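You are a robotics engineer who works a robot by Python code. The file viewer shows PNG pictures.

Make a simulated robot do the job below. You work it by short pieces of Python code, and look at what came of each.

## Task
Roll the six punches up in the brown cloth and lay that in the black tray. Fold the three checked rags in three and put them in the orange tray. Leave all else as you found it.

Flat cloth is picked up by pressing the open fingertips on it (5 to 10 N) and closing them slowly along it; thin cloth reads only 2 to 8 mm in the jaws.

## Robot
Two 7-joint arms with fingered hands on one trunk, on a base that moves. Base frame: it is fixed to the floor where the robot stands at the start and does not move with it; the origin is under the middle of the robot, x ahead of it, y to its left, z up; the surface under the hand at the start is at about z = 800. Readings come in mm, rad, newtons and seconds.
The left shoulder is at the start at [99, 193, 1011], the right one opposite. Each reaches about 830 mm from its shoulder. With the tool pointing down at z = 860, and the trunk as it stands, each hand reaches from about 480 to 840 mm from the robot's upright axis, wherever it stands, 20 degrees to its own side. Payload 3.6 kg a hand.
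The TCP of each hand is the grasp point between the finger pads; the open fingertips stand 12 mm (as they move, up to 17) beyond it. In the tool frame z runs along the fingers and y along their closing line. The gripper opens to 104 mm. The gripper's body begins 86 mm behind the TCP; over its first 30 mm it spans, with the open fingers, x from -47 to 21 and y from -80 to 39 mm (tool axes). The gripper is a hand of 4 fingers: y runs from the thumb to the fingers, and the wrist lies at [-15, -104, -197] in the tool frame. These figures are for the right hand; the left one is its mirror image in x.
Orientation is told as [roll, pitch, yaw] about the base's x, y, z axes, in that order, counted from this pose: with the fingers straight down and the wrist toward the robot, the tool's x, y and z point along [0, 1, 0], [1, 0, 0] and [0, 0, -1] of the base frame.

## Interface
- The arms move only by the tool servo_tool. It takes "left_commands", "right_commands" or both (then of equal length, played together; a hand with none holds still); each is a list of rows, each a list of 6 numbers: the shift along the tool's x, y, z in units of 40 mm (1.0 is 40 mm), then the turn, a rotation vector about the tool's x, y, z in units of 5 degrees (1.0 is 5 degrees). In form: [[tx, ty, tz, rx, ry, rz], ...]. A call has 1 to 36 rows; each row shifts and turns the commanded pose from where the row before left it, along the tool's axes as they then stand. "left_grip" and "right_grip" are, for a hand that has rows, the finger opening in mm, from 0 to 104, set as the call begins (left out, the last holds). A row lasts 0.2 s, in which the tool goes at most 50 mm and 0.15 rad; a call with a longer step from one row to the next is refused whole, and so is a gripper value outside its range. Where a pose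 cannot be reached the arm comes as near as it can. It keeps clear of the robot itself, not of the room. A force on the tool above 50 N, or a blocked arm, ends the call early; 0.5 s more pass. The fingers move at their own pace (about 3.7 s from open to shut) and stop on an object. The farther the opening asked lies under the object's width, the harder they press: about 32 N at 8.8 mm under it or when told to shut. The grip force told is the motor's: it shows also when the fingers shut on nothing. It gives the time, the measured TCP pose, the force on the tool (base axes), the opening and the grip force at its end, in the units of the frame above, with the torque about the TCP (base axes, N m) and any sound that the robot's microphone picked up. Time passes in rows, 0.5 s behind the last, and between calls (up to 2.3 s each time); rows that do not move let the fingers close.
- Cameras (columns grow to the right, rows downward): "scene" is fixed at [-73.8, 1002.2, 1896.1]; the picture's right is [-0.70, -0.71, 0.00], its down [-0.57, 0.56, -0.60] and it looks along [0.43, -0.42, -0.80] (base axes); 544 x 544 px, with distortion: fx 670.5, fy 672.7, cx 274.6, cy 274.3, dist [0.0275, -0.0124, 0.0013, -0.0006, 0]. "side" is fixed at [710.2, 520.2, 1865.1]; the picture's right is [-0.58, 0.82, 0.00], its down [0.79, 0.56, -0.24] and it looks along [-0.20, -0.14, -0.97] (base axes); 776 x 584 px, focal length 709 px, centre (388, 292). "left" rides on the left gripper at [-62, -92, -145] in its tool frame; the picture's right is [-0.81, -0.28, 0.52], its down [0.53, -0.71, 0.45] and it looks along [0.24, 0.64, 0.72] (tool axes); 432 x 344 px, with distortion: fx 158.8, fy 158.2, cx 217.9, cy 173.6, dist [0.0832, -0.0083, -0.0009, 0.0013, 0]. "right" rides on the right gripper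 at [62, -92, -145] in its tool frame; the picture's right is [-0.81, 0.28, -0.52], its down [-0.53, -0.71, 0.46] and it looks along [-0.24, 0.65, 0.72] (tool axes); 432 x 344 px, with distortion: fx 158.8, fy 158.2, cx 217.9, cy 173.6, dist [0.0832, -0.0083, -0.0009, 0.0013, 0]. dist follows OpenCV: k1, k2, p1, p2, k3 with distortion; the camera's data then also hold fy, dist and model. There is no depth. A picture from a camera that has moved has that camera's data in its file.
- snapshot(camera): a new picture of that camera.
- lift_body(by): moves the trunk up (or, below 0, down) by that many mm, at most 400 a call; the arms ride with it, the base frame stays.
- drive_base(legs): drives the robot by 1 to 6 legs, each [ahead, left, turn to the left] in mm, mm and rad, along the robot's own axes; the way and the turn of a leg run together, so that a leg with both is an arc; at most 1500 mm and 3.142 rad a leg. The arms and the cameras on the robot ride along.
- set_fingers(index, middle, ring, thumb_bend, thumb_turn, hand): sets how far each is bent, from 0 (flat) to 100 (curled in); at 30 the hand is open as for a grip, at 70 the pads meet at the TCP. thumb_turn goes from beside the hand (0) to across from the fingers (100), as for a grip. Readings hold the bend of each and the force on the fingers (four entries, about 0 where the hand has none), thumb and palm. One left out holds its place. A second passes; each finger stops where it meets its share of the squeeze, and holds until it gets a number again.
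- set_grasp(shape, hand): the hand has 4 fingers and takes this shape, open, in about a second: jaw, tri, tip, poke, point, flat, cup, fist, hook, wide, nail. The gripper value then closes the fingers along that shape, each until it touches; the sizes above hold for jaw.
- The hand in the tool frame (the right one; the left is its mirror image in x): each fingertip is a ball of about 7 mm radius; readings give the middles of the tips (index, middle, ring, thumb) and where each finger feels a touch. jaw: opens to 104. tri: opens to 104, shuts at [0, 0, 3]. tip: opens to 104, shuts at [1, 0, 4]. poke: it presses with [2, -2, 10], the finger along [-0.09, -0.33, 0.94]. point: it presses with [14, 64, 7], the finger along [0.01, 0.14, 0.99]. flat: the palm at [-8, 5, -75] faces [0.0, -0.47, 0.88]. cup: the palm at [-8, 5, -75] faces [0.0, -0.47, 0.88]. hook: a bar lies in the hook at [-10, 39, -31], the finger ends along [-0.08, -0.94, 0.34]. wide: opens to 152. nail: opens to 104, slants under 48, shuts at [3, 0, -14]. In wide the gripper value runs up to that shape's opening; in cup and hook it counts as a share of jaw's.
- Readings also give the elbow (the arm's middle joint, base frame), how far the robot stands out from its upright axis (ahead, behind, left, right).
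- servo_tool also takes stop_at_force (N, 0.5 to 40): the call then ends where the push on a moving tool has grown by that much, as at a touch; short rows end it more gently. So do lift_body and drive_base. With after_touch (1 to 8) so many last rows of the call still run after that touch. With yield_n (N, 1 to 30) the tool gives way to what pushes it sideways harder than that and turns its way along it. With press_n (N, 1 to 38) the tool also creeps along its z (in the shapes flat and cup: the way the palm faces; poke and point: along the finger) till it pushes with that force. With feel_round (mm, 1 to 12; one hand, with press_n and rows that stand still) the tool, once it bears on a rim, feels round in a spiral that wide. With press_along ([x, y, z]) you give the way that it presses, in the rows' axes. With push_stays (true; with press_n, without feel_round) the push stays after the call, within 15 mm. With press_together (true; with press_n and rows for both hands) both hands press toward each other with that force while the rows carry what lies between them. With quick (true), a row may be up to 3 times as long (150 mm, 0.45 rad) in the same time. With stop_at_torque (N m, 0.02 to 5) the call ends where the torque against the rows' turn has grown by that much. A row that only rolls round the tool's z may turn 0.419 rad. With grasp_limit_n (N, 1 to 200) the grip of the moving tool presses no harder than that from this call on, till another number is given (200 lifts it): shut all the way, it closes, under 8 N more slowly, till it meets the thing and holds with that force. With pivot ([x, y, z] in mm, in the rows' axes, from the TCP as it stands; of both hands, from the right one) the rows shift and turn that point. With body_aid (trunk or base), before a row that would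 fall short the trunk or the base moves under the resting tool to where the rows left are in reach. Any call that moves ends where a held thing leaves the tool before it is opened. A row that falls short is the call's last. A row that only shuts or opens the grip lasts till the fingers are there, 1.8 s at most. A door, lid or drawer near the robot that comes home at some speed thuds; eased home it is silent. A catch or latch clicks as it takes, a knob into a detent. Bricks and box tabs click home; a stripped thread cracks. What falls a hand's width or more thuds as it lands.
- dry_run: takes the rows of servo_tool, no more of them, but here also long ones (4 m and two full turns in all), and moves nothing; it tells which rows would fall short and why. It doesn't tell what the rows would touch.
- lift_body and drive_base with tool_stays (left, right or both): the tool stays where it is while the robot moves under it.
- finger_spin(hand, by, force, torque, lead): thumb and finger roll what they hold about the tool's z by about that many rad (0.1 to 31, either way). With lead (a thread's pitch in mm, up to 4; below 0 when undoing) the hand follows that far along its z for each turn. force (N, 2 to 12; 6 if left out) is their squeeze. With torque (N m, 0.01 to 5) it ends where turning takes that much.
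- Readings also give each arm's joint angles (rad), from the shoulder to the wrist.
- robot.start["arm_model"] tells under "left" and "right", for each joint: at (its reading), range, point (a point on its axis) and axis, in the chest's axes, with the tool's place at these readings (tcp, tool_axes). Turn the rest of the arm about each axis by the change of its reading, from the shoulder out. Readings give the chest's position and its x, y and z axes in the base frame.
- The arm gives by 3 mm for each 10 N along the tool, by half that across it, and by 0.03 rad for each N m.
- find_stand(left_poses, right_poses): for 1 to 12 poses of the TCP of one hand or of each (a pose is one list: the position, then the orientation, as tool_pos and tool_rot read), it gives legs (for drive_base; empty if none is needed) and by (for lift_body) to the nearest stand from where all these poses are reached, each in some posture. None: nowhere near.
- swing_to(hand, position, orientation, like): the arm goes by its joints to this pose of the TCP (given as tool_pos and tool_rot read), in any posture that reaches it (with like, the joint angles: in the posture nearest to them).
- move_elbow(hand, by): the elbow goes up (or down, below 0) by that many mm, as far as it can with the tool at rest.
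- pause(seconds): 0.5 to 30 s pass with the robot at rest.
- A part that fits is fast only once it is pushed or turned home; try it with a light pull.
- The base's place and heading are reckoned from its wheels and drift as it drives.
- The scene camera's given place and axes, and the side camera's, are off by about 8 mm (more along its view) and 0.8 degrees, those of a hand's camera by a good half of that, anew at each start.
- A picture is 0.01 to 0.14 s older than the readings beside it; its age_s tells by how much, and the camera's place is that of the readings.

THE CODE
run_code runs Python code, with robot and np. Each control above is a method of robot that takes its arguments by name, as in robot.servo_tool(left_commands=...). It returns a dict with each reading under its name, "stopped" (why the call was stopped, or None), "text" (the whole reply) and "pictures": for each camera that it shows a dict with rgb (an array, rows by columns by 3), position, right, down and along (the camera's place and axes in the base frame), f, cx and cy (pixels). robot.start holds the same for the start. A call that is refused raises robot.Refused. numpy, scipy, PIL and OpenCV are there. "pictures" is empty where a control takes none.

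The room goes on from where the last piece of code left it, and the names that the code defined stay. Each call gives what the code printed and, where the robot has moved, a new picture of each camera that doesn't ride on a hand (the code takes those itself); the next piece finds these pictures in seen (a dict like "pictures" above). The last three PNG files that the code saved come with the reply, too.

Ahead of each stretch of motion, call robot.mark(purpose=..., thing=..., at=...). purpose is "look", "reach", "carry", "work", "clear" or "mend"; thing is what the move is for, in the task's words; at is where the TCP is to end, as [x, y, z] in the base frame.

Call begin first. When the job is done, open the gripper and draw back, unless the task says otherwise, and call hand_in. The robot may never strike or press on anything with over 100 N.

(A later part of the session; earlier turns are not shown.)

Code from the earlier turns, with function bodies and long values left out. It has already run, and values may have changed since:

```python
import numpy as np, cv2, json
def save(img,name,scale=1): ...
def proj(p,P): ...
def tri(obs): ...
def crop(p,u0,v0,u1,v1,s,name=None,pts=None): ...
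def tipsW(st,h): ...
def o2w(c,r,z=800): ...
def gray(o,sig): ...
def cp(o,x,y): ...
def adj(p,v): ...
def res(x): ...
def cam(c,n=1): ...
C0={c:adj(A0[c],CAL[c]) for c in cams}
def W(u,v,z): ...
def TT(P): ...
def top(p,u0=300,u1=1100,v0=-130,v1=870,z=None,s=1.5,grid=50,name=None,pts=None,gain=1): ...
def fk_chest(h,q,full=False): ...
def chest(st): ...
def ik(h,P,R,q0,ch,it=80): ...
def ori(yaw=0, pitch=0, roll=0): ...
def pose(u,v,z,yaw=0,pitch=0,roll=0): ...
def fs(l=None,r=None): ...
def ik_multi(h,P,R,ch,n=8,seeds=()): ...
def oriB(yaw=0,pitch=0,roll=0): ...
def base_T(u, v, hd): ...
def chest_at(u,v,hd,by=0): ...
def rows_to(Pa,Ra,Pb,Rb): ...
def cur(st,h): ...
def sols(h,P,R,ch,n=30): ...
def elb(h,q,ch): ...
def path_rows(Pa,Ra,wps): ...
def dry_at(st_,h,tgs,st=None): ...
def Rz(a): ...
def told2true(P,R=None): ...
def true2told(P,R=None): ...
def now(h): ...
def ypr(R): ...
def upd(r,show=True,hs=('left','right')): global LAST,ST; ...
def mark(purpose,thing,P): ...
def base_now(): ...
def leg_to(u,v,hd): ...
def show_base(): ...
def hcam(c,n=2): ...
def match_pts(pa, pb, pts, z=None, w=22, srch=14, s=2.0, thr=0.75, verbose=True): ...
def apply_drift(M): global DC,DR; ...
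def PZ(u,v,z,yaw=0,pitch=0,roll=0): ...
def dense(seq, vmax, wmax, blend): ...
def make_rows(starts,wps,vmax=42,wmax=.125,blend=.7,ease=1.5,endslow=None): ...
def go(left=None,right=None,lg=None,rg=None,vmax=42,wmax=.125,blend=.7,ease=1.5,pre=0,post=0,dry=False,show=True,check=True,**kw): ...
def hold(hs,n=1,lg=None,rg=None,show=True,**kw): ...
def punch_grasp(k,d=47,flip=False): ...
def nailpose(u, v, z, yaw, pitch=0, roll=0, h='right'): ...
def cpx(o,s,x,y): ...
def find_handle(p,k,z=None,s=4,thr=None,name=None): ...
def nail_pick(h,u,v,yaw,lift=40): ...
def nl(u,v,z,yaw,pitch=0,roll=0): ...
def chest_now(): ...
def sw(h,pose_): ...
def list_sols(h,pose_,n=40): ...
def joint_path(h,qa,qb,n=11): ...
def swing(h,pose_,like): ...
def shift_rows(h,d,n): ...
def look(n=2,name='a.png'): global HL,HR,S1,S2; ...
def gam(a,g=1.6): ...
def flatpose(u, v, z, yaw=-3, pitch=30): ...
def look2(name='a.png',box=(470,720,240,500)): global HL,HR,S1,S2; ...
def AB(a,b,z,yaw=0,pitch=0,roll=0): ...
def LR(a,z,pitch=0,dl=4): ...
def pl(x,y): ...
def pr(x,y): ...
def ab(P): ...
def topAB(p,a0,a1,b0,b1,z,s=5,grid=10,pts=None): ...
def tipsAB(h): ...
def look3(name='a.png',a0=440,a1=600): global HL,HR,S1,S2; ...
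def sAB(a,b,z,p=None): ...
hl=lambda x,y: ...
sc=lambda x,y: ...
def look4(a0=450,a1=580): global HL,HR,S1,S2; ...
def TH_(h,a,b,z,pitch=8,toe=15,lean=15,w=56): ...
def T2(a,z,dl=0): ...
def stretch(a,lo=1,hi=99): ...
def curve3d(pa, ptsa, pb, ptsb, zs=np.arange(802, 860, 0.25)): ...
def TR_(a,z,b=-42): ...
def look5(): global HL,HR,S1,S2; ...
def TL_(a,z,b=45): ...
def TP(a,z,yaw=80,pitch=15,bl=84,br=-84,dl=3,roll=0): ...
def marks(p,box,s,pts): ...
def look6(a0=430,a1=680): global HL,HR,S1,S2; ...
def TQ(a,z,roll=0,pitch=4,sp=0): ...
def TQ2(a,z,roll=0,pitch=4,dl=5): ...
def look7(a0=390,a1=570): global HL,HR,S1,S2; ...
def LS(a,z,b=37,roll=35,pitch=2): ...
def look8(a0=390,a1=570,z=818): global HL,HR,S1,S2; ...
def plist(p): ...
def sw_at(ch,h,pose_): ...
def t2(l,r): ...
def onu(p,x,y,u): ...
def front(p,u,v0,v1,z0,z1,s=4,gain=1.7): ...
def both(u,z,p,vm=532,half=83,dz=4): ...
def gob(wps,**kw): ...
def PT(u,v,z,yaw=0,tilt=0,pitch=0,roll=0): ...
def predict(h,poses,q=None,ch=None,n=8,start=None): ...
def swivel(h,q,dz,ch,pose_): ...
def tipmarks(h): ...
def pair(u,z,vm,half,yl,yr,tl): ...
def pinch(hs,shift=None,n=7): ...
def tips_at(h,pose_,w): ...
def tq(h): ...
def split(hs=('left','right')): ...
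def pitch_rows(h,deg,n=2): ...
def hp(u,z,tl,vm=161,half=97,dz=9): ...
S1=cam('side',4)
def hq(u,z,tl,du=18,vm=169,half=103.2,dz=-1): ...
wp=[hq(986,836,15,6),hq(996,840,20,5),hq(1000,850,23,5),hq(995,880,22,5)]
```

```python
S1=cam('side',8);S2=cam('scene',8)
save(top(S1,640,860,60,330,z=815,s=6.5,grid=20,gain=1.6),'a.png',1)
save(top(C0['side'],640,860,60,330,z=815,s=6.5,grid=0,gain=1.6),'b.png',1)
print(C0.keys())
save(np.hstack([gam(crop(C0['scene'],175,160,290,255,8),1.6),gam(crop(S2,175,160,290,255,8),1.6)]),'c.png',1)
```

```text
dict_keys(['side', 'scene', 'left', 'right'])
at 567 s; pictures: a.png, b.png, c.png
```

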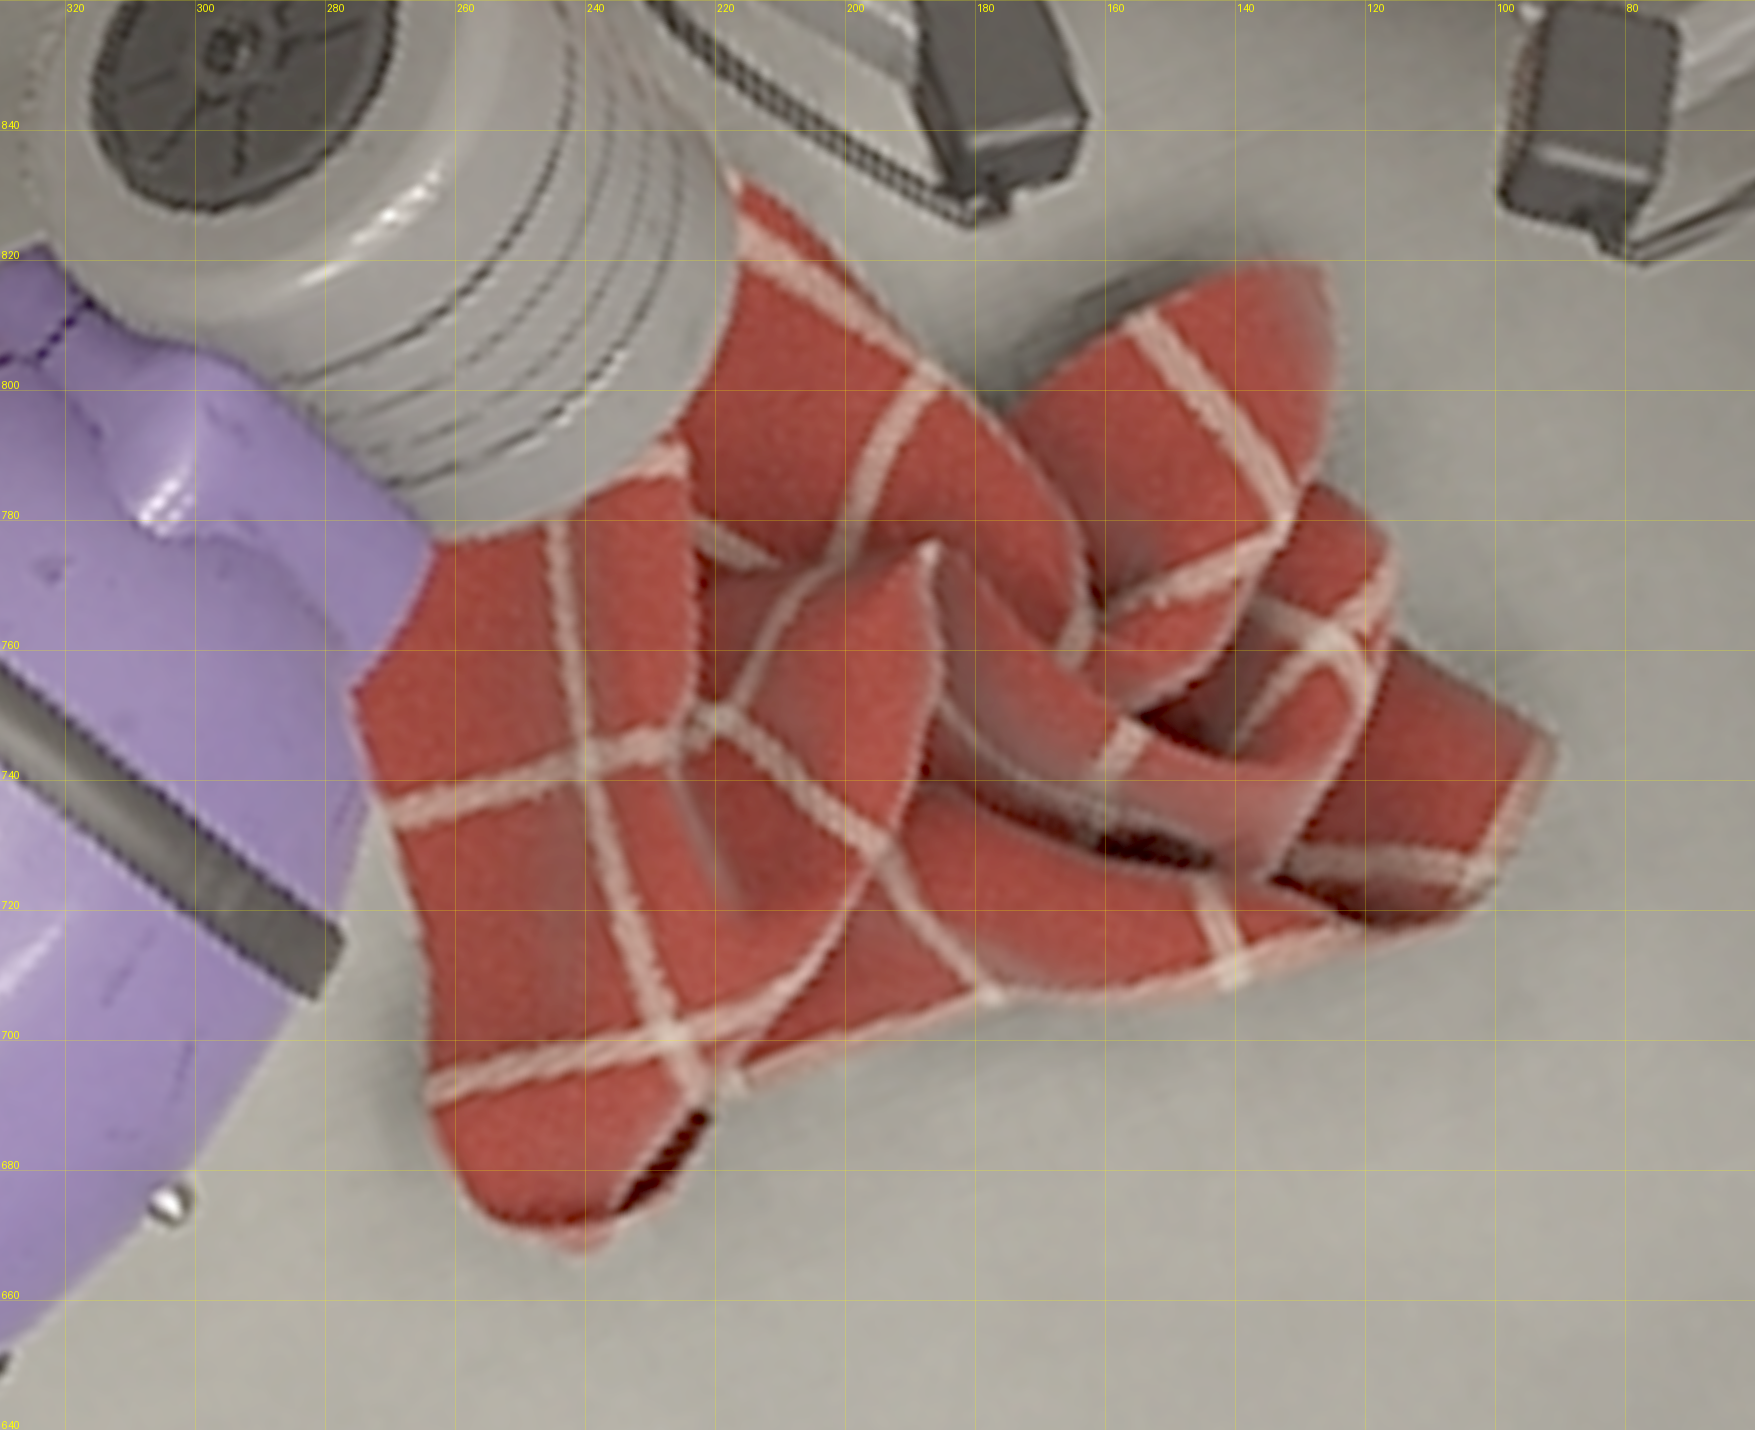

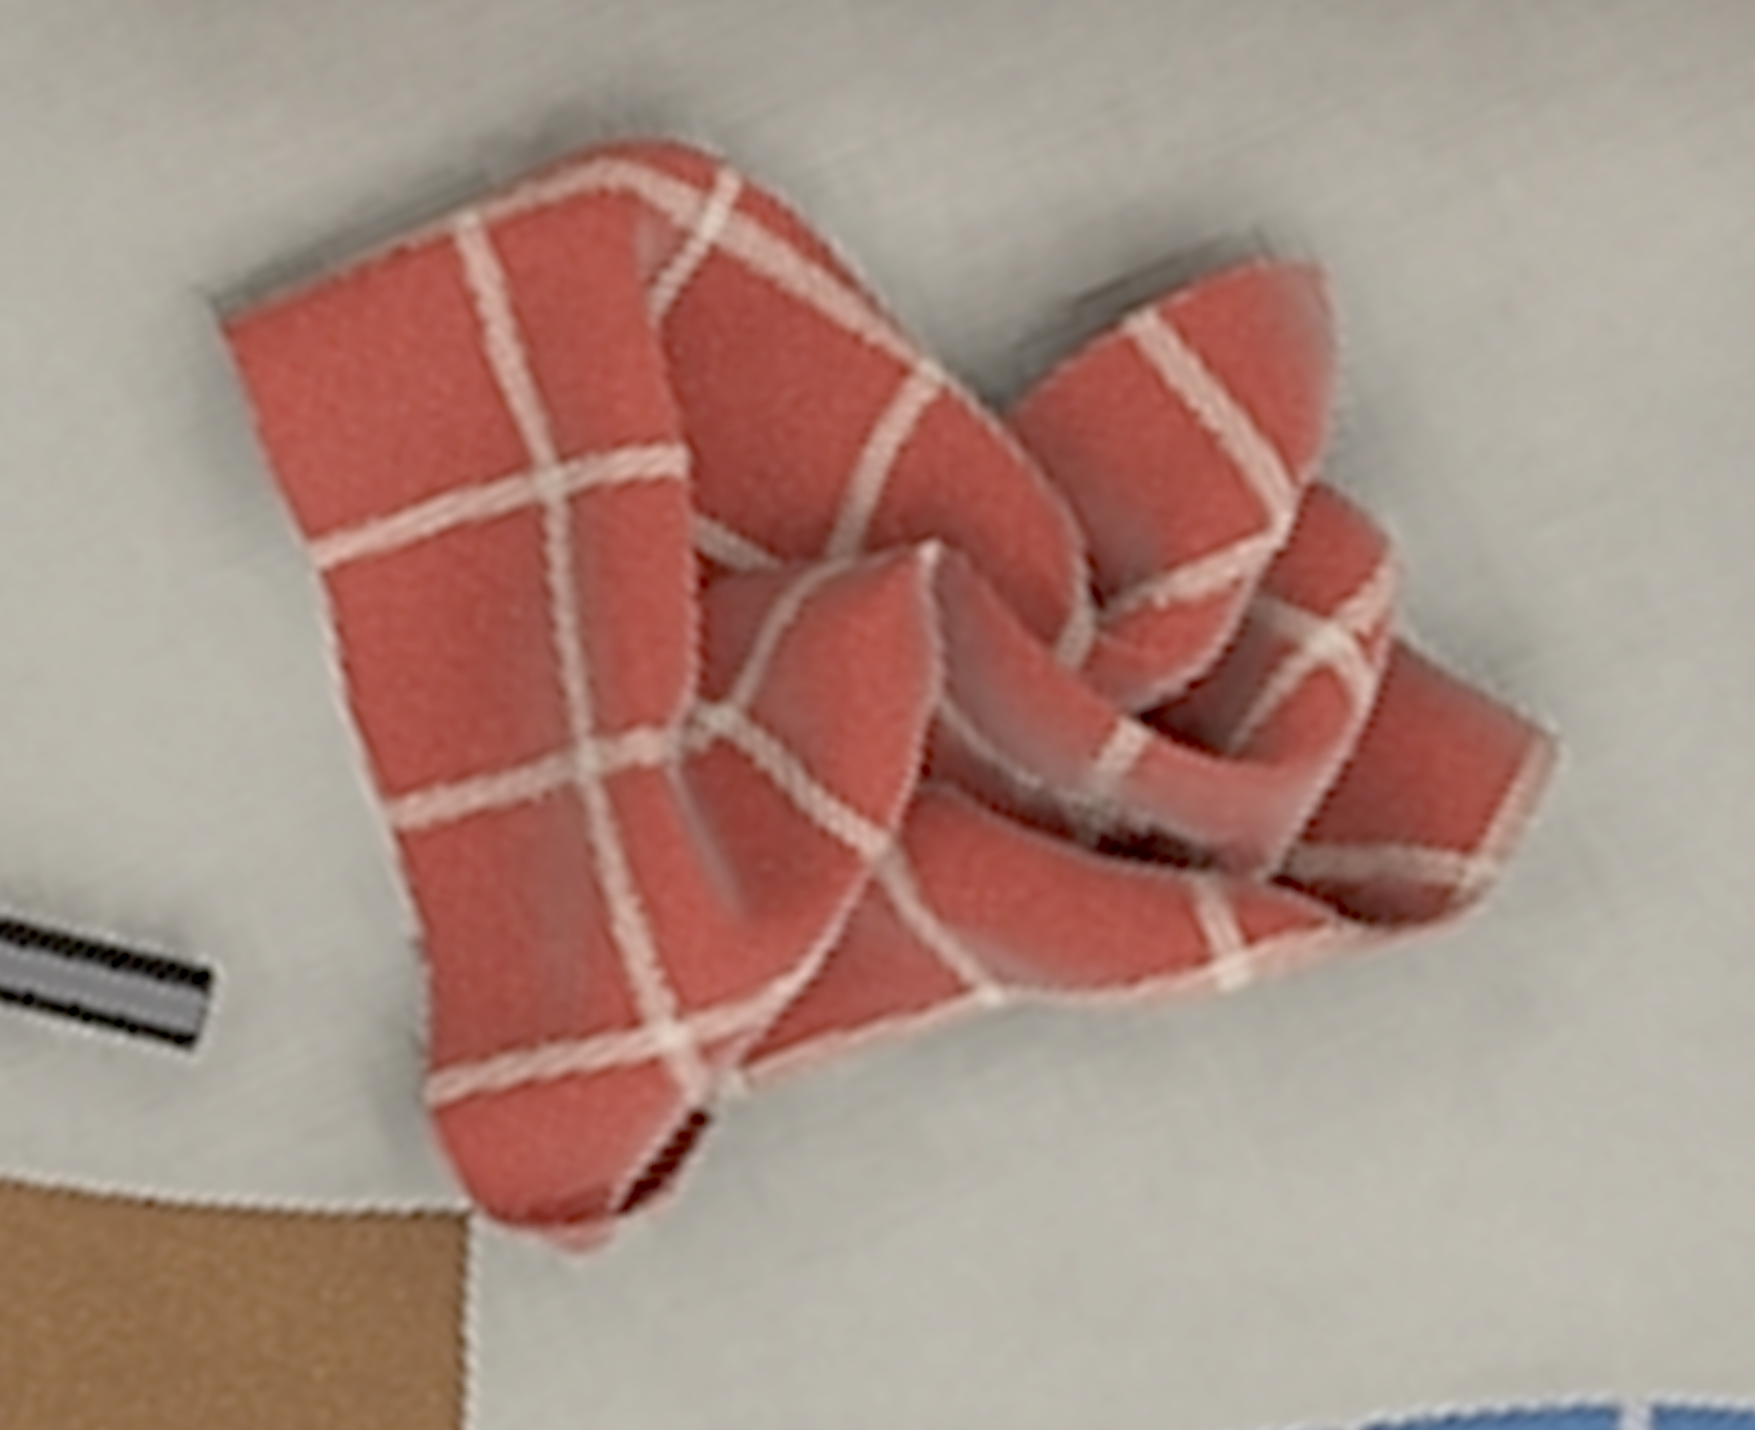

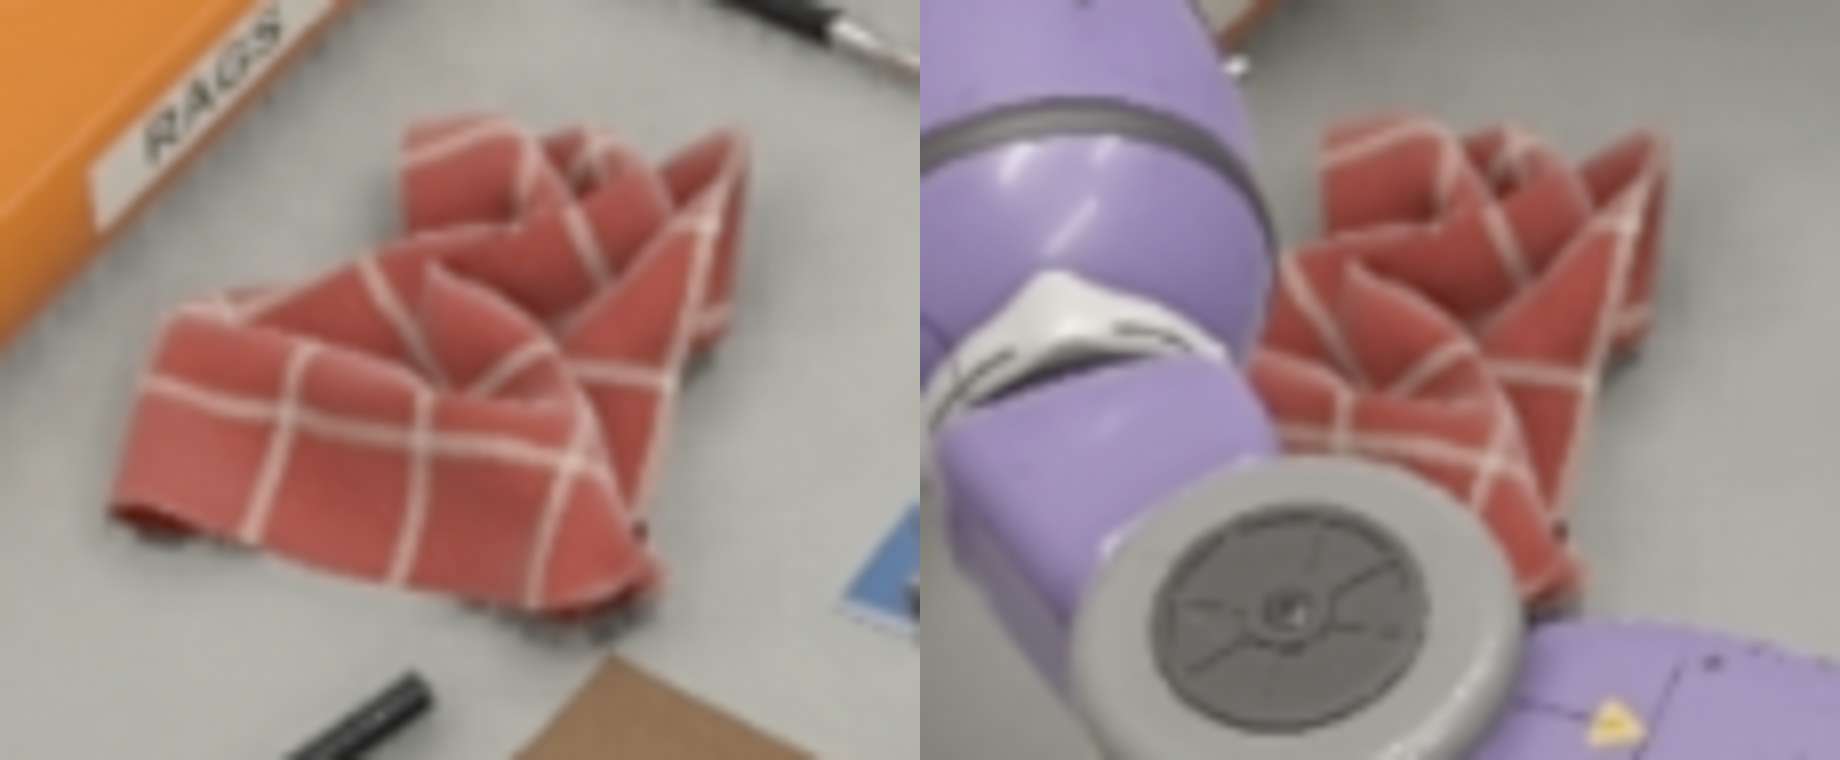

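```python
def sidepx(x,y,p=None,u1=860,v1=330,s=6.5,z=815):
    p=p or C0['side'];q=proj(p,W(u1-y/s,v1-x/s,z));return (p,float(q[0]),float(q[1]))
def scpx(x,y): return (C0['scene'],175+x/8-.5,160+y/8-.5)
for nm,a,b in [('fold farleft',(225,325),(112,510)),('L3 left',(315,555),(250,540)),('L2 left',(390,815),(398,585)),('L1 left',(430,1090),(533,603)),('x11',(670,1040),(572,462)),('tip',(590,1250),(660,580)),('L1w',(730,1085),(637,520)),('L2w',(995,995),(670,383)),('L3w',(1235,980),(712,225)),('peak',(1555,740),(738,130)),('L4w',(1485,870),(738,130)),('L4w b',(1485,870),(722,312)),('peak b',(1555,740),(722,312)),('top',(932,545),(432,265))]:
    o=tri([sidepx(*a),scpx(*b)]);print(nm,TT(o[0]).round(),np.round(o[1],1))
print([ (k,TT(C0[k]['position']).round()) for k in C0])
save(np.hstack([C0['left']['rgb'],C0['right']['rgb']]),'a.png',2.2)
```

```text
fold farleft [810. 295. 812.] [0.3 0.3]
L3 left [774. 281. 808.] [0.2 0.2]
L2 left [734. 269. 804.] [0. 0.]
L1 left [693. 264. 818.] [0.1 0.1]
x11 [702. 230. 836.] [0.4 0.4]
tip [668. 240. 819.] [0. 0.]
L1w [692. 216. 806.] [0.2 0.2]
L2w [707. 177. 816.] [0.1 0.1]
L3w [712. 147. 849.] [0.3 0.3]
peak [745.  90. 818.] [2.1 2.1]
L4w [729. 109. 844.] [0.7 0.7]
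L4w b [730.  99. 767.] [11.4 11.4]
peak b [748.  77. 736.] [8.7 8.7]
top [777. 190. 833.] [0.2 0.2]
[('side', array([ 802.,  359., 1860.])), ('scene', array([ 130.,  997., 1903.])), ('left', array([ 334.,  304., 1169.])), ('right', array([ 339.,   64., 1162.]))]
at 567 s; pictures: a.png
```

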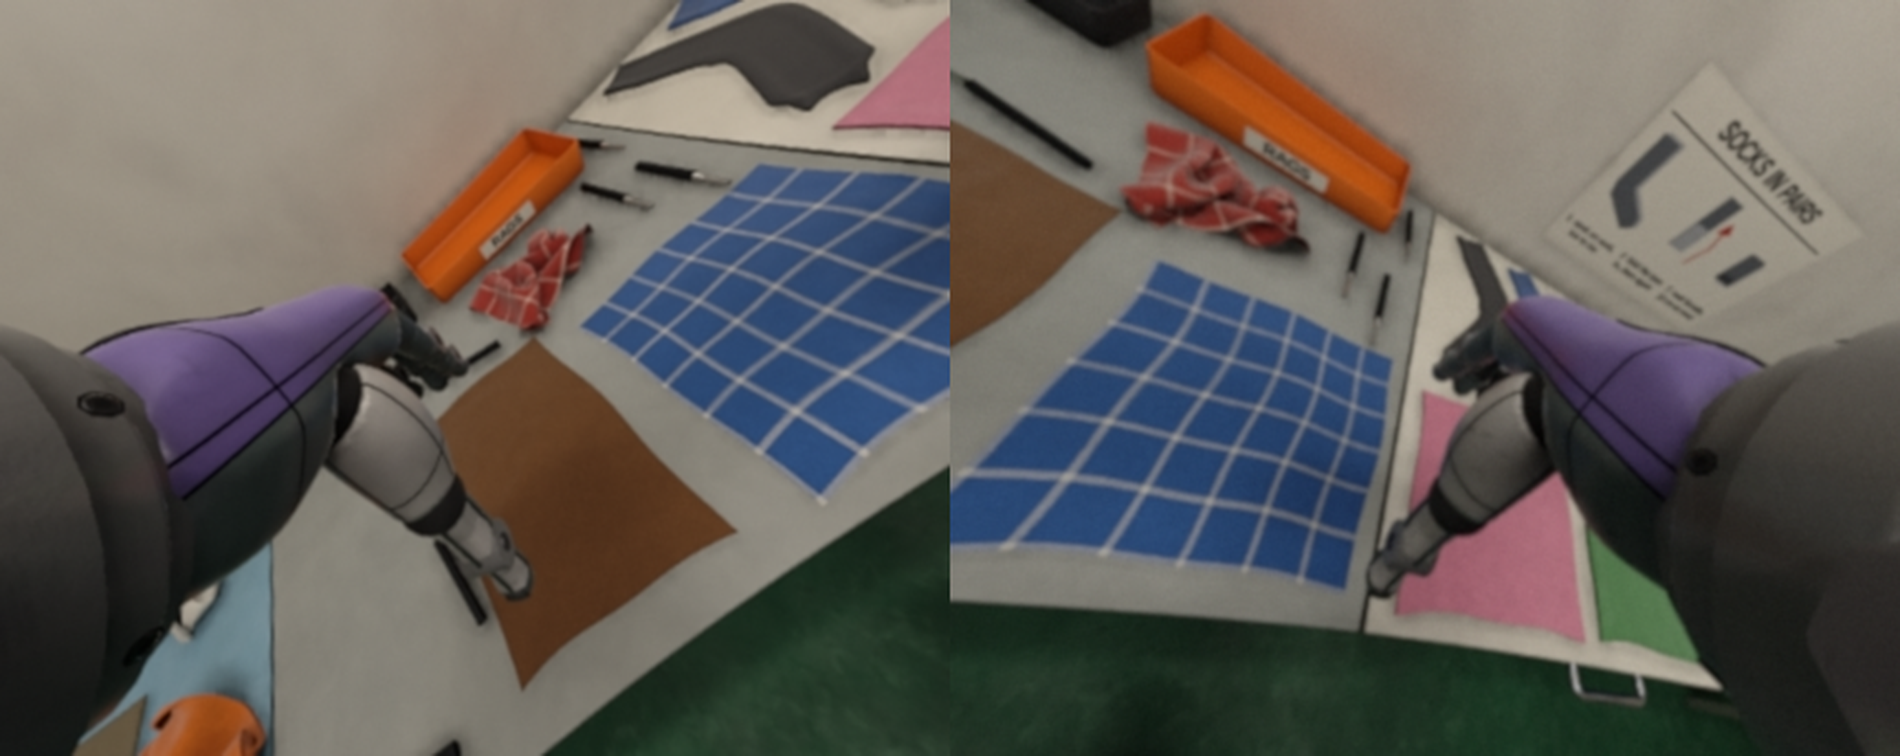

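```python
Lw=[PT(930,272,945,-5,14),PT(780,268,950,-18,6),PT(715,262,925,-25,0)]
Rw=[PT(925,62,945,5,14),PT(810,62,950,28,6),PT(755,70,925,45,0)]
print(go(Lw,Rw,dry=True))
predict('left',Lw);predict('right',Rw);
```

```text
10 rows ok
{}
  left [930. 272. 945.] err 0.2 0.001 elb [ 572.  489. 1064.] sw 511 [ 2.25  0.48 -1.44  1.32  0.93 -1.11  0.85]
  left [780. 268. 950.] err 0.0 0.0 elb [ 529.  562. 1072.] sw 398 [ 2.29  0.75 -1.39  1.9   1.14 -1.3   0.86]
  left [715. 262. 925.] err 0.1 0.0 elb [ 515.  580. 1065.] sw 357 [ 2.26  0.82 -1.38  2.07  1.25 -1.32  0.85]
  right [925.  62. 945.] err 0.0 0.0 elb [ 559. -151. 1097.] sw 503 [ 2.39  0.54 -1.67  1.36  1.06 -0.99  0.92]
  right [810.  62. 950.] err 0.1 0.001 elb [ 514. -216. 1104.] sw 433 [ 2.45  0.79 -1.63  1.73  1.37 -1.03  0.53]
  right [755.  70. 925.] err 0.1 0.001 elb [ 503. -231. 1090.] sw 417 [ 2.4   0.86 -1.6   1.81  1.62 -1.03  0.2 ]
at 567 s; pictures: scene, side
```

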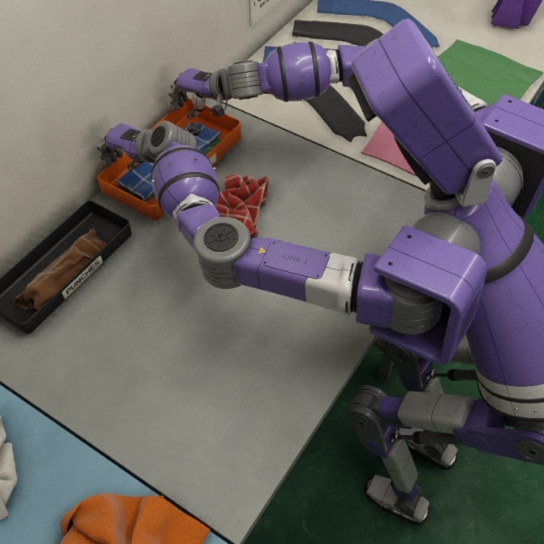

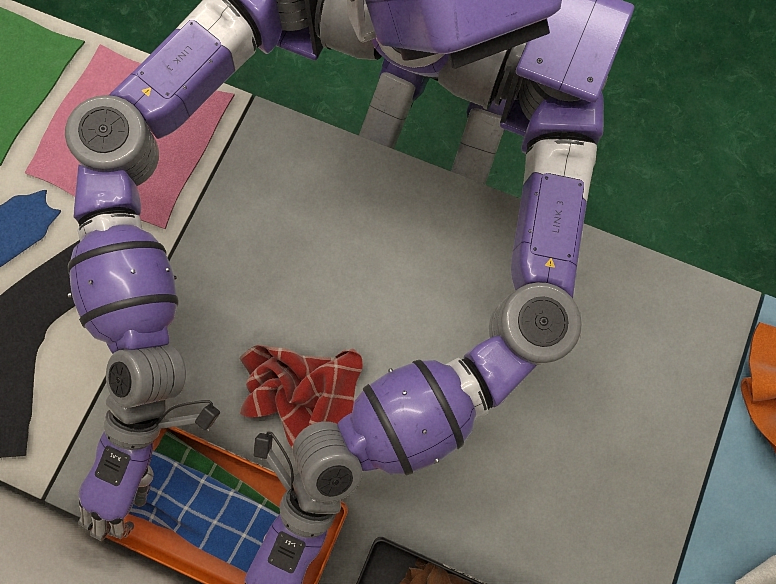

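```python
Lw=[PT(930,272,925,-5,14),PT(780,264,935,-18,6),PT(682,250,905,-25,0)]
Rw=[PT(925,62,925,5,14),PT(810,62,935,28,6),PT(745,72,905,48,0)]
mark('reach','red checked rag',Lw[-1][0])
go(Lw,Rw,lg=36,rg=36)
look(3)
save(top(S1,840,1060,-30,350,z=822,s=4,grid=20,gain=1.3),'b.png',1)
```

```text
t 569.4 stopped: None
  left uvz [681.4 249.6 904.9] ypr [-24.9   0.2   0. ] w 36.5 g 0.1 F [-1.  -0.3  0.2] ff [0.0, 0.0, 0.1, 0.1, 0.1, 0.0] elb [ 513.  583. 1061.] q [2.248, 0.834, -1.424, 2.213, 1.178, -1.325, 0.991]
  right uvz [744.5  71.7 904.1] ypr [48.  -0.   0.2] w 34.4 g 0.0 F [-0.2 -0.1  0.1] ff [0.0, 0.1, 0.1, 0.0, 0.0, 0.0] elb [ 499. -236. 1083.] q [2.375, 0.881, -1.627, 1.85, 1.614, -0.981, 0.157]
  extra {"left joints allow a turn about the tool's z of": [3.665, -2.618], "right joints allow a turn about the tool's z of": [3.316, -2.618]}
at 569 s; pictures: scene, side, a.png, b.png
```

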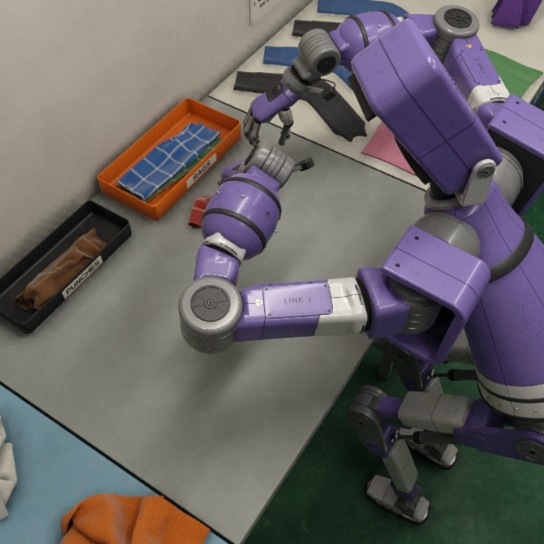

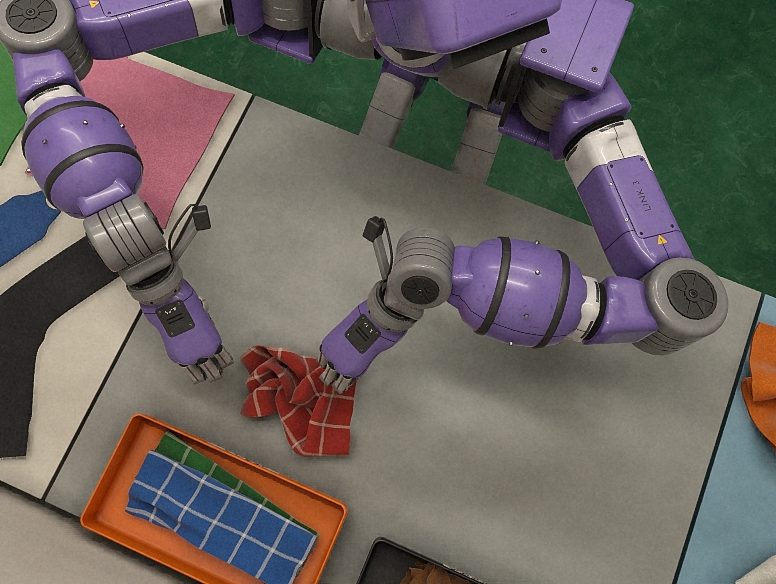

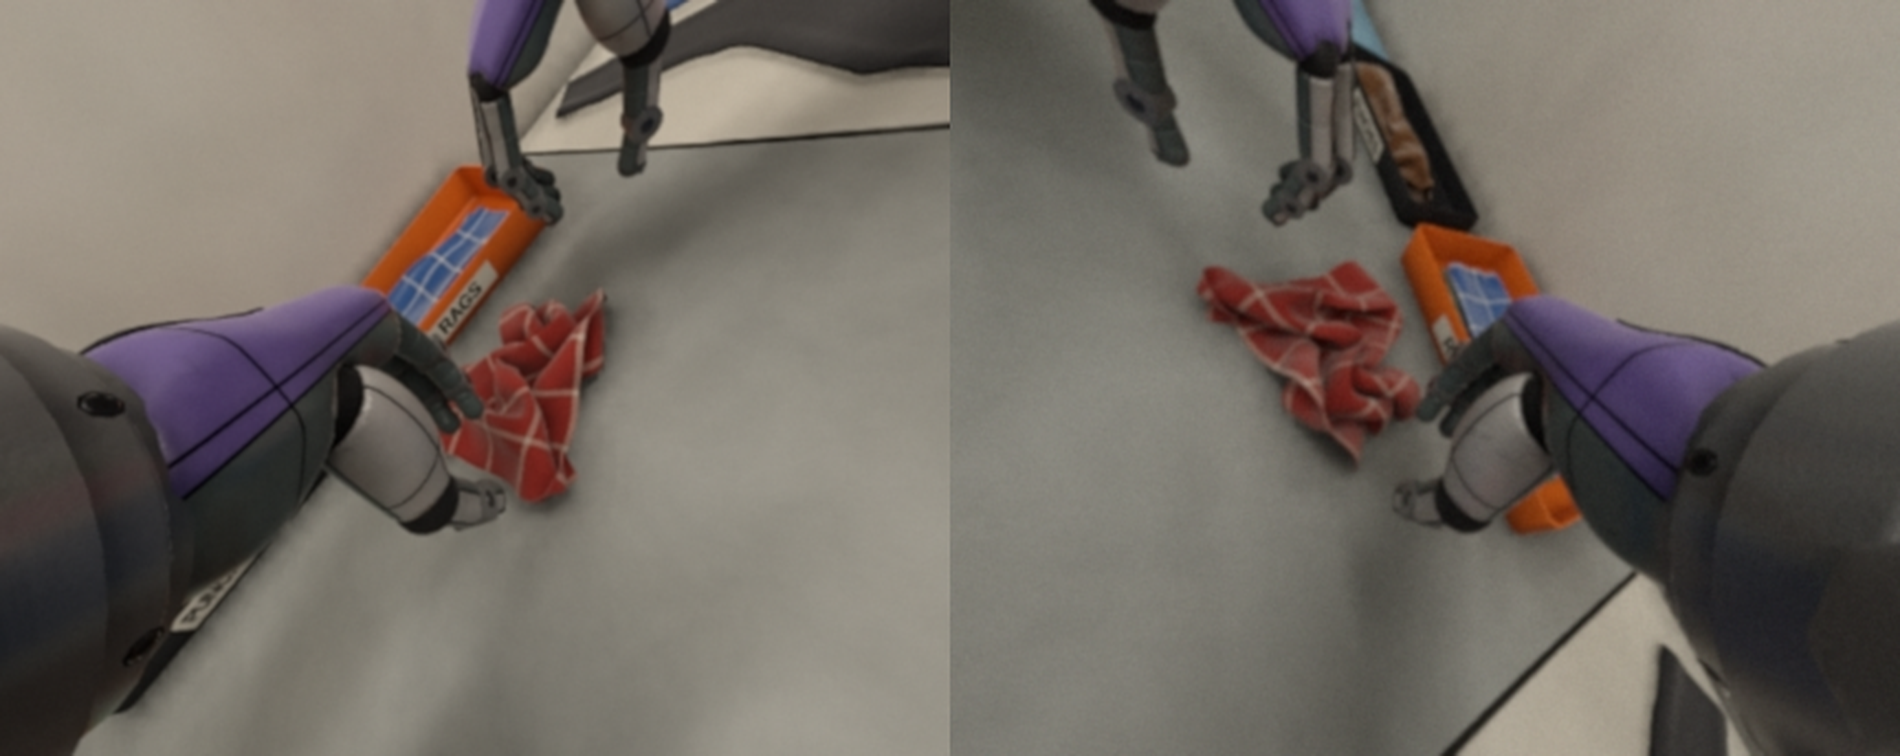

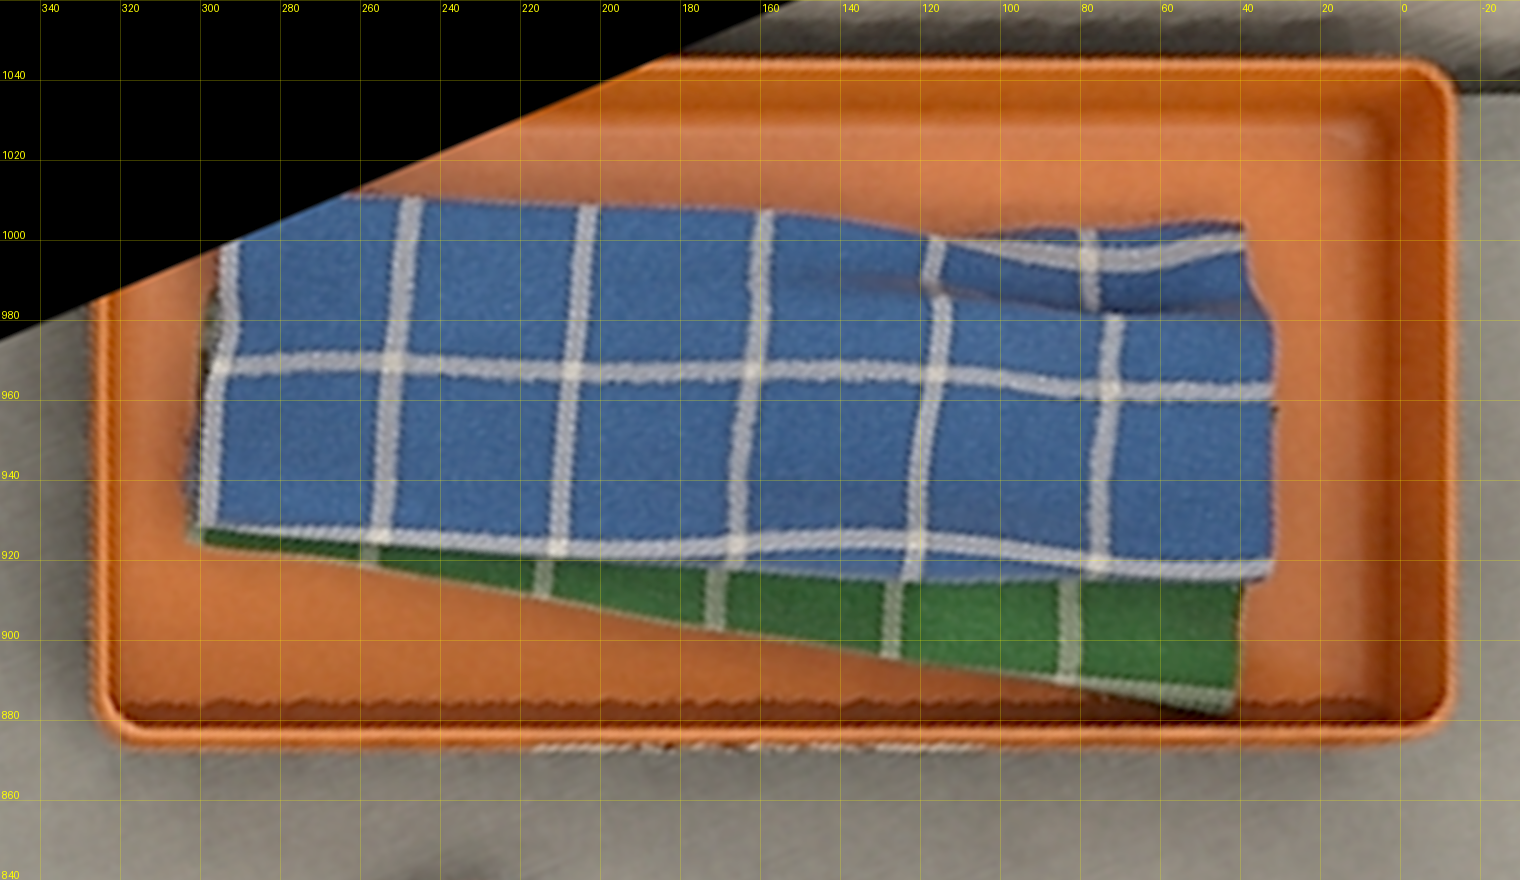

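```python
HL=hcam('left',12);HR=hcam('right',12)
save(gam(crop(HL,195,120,290,240,12),1.7),'a.png',1)
save(gam(crop(HR,102,108,222,222,12),1.7),'b.png',1)
print(TT(HL['position']).round(),TT(HR['position']).round())
```

```text
[ 567.  231. 1052.] [ 632.   43. 1059.]
at 569 s; pictures: a.png, b.png
```

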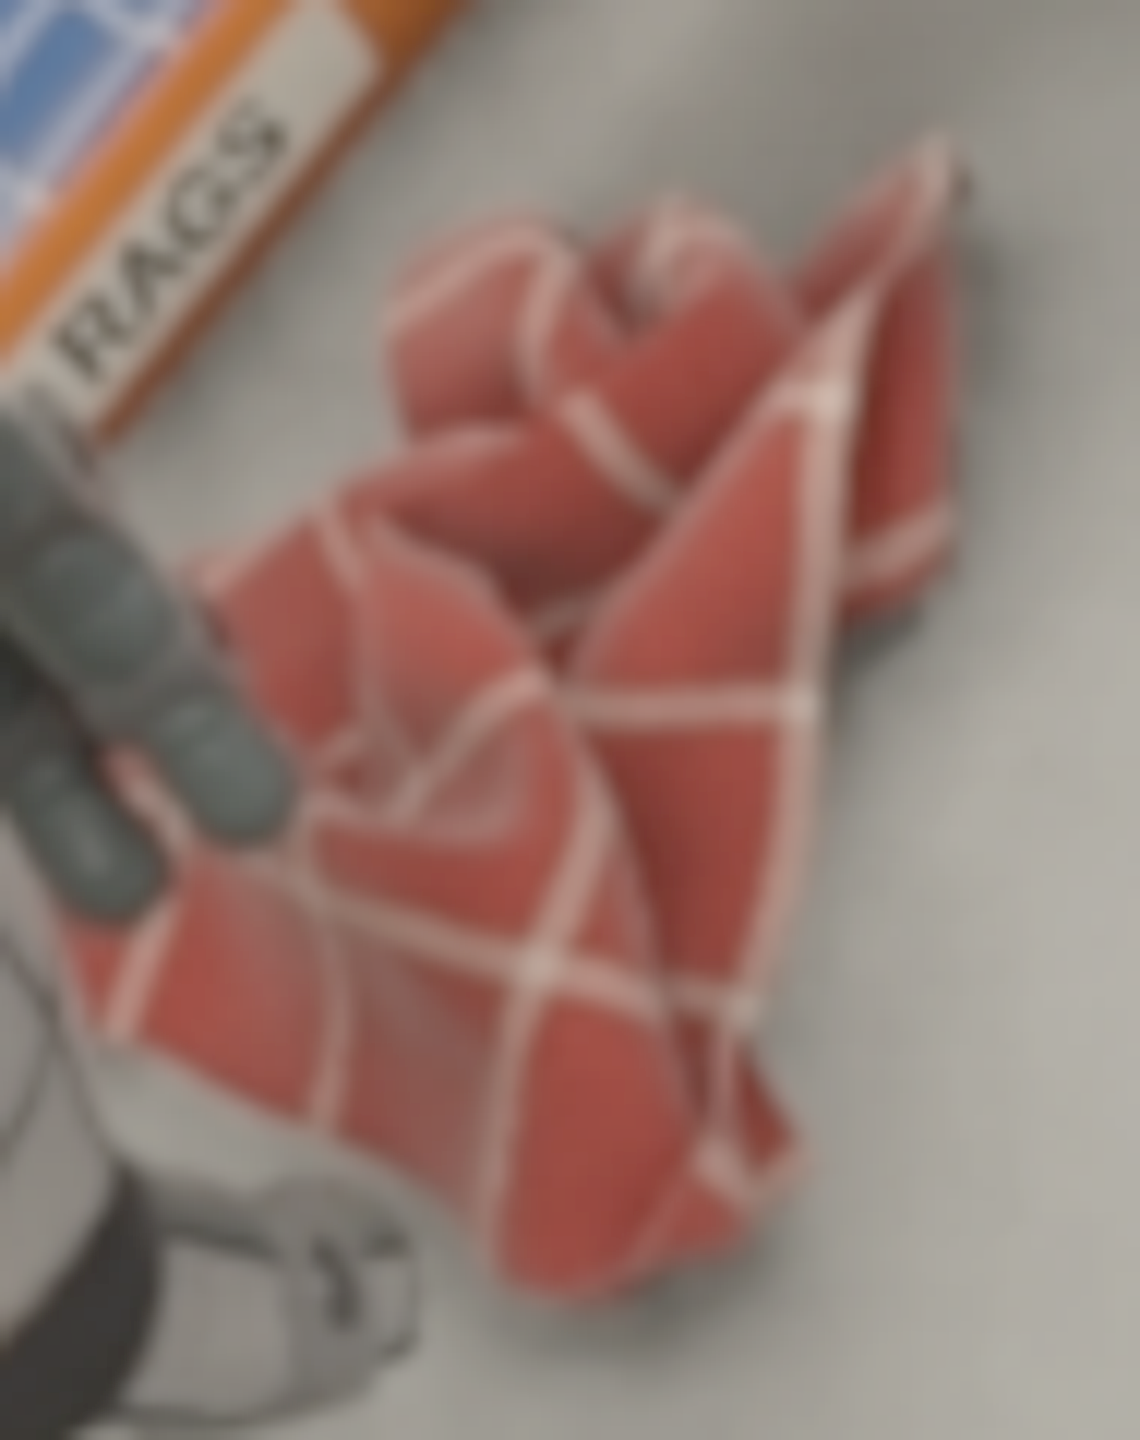

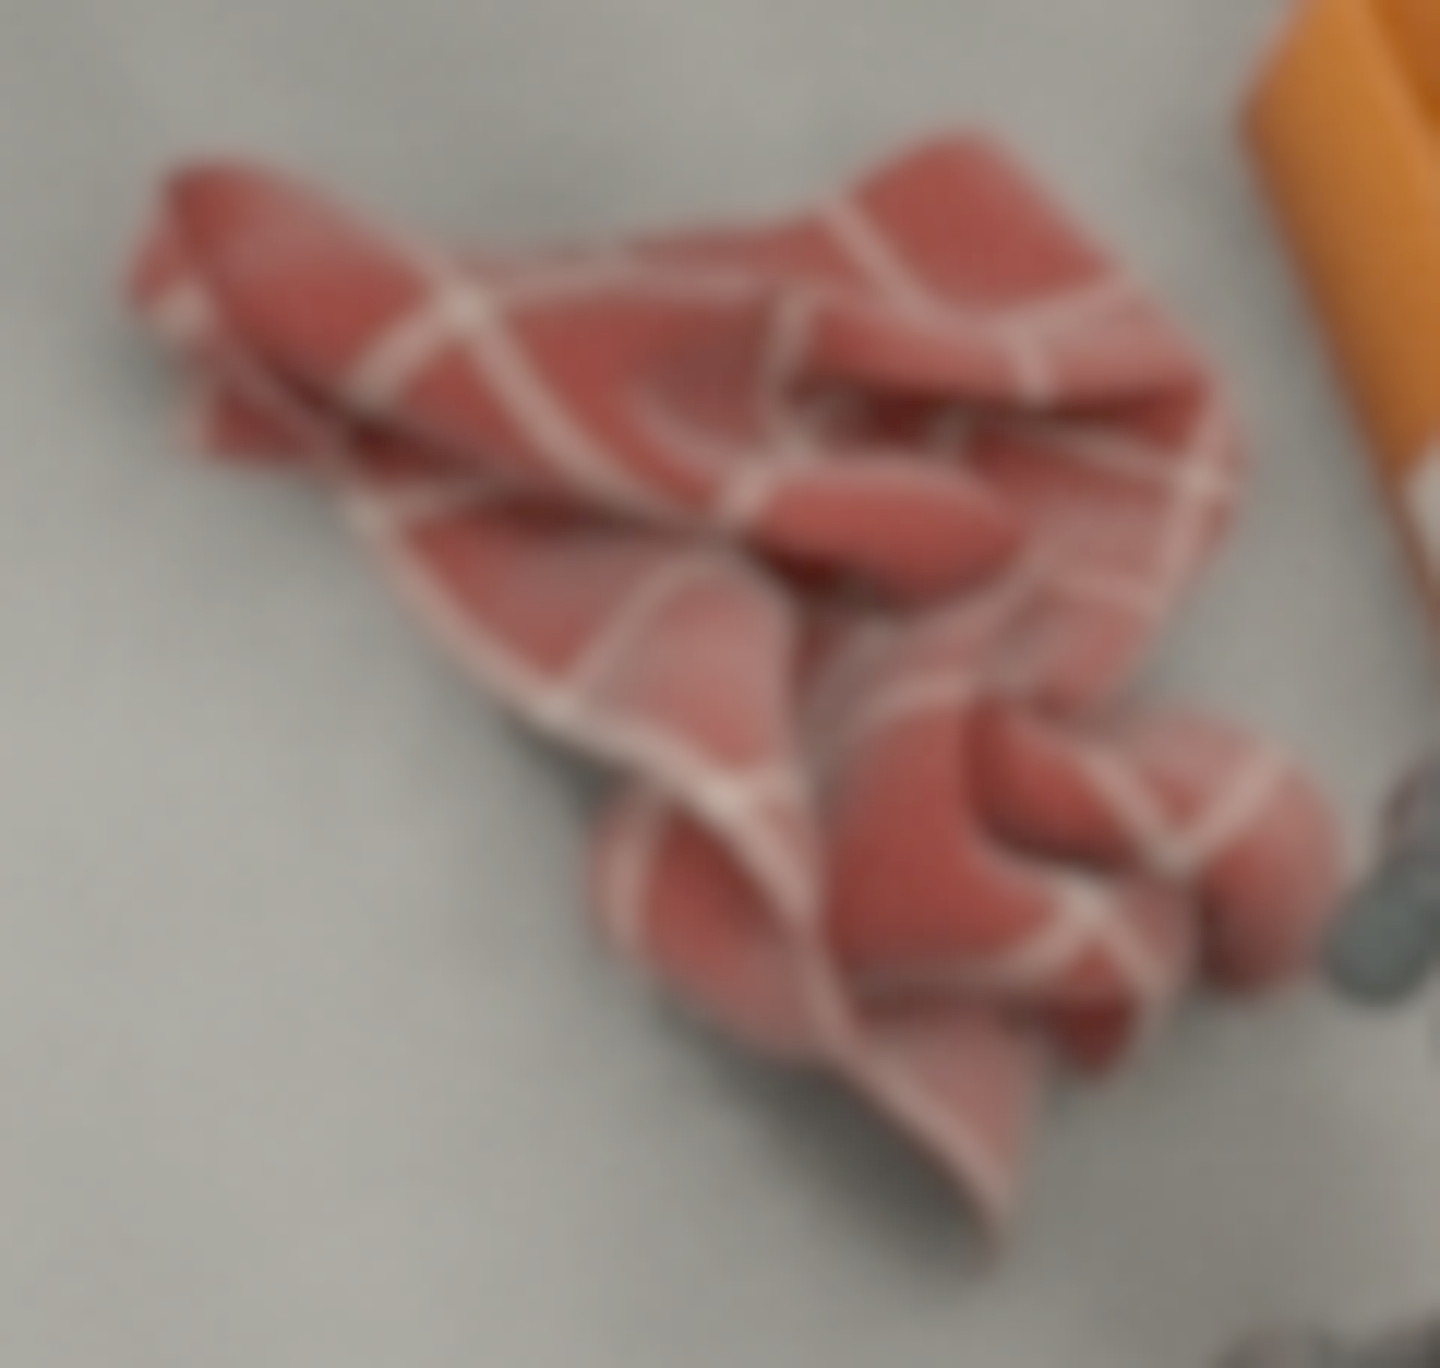

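```python
hl=lambda x,y:(HL,195+x/12-.5,120+y/12-.5)
hr=lambda x,y:(HR,102+x/12-.5,108+y/12-.5)
def T3(nm,*o):
    r=tri(list(o));print(nm,TT(r[0]).round(),np.round(r[1],1));return r[0]
T3('tipA',hl(940,135),hr(1000,1240),sidepx(1555,740))
T3('tipA hands',hl(940,135),hr(1000,1240))
T3('L3w',hl(825,395),hr(725,795),sidepx(1235,980))
T3('L2w',hl(800,708),hr(558,705),sidepx(995,995))
T3('L1w',hl(742,1008),hr(370,520),sidepx(730,1085))
T3('x11',hl(540,968),hr(468,305),sidepx(670,1040))
T3('L4w',hr(845,1045),sidepx(1485,870))
T3('L0',hl(750,1200),hr(165,325))
T3('L0b',hl(712,1160),hr(200,295))
T3('tipB',hl(805,1150),hr(185,440))
T3('fold low',hl(945,520),hr(625,940))
T3('left curl',hl(560,1300),hr(190,170))
T3('L1 left',hl(485,1245),sidepx(430,1090))
T3('L2 left',hl(320,1125),sidepx(390,815))
# deconvolved views
from scipy import ndimage
def sharp(p,box,s,sig=1.1,k=.012):
    im=p['rgb'].astype(float);H,Wd=im.shape[:2]
    fy=np.fft.fftfreq(H)[:,None];fx=np.fft.fftfreq(Wd)[None,:];G=np.exp(-2*np.pi**2*sig**2*(fx**2+fy**2))
    o=np.stack([np.fft.ifft2(np.fft.fft2(im[...,c])*G*(1+k)/(G*G+k)).real for c in range(3)],-1)
    q=dict(p);q['rgb']=np.clip(o,0,255).astype(np.uint8);return gam(crop(q,*box,s),1.7)
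save(sharp(HL,(195,120,290,240),10),'a.png',1);save(sharp(HR,(102,108,222,222),10),'b.png',1)
```

```text
tipA [746.  90. 817.] [2.3 2.8 1.2]
tipA hands [744.  90. 819.] [2.4 2.4]
L3w [712. 146. 846.] [1.6 1.3 0.5]
L2w [706. 177. 813.] [1.2 1.4 0.8]
L1w [691. 216. 800.] [1.4 1.4 0.3]
x11 [701. 229. 832.] [1.  1.1 0.4]
L4w [724. 111. 839.] [4.7 4.7]
L0 [669. 236. 815.] [0.4 0.4]
L0b [672. 235. 823.] [0.5 0.5]
tipB [671. 227. 803.] [1.3 1.3]
fold low [708. 143. 811.] [1.3 1.3]
left curl [676. 260. 819.] [2.3 2.3]
L1 left [693. 264. 817.] [0.4 0.4]
L2 left [734. 269. 804.] [0.3 0.3]
at 569 s; pictures: a.png, b.png
```

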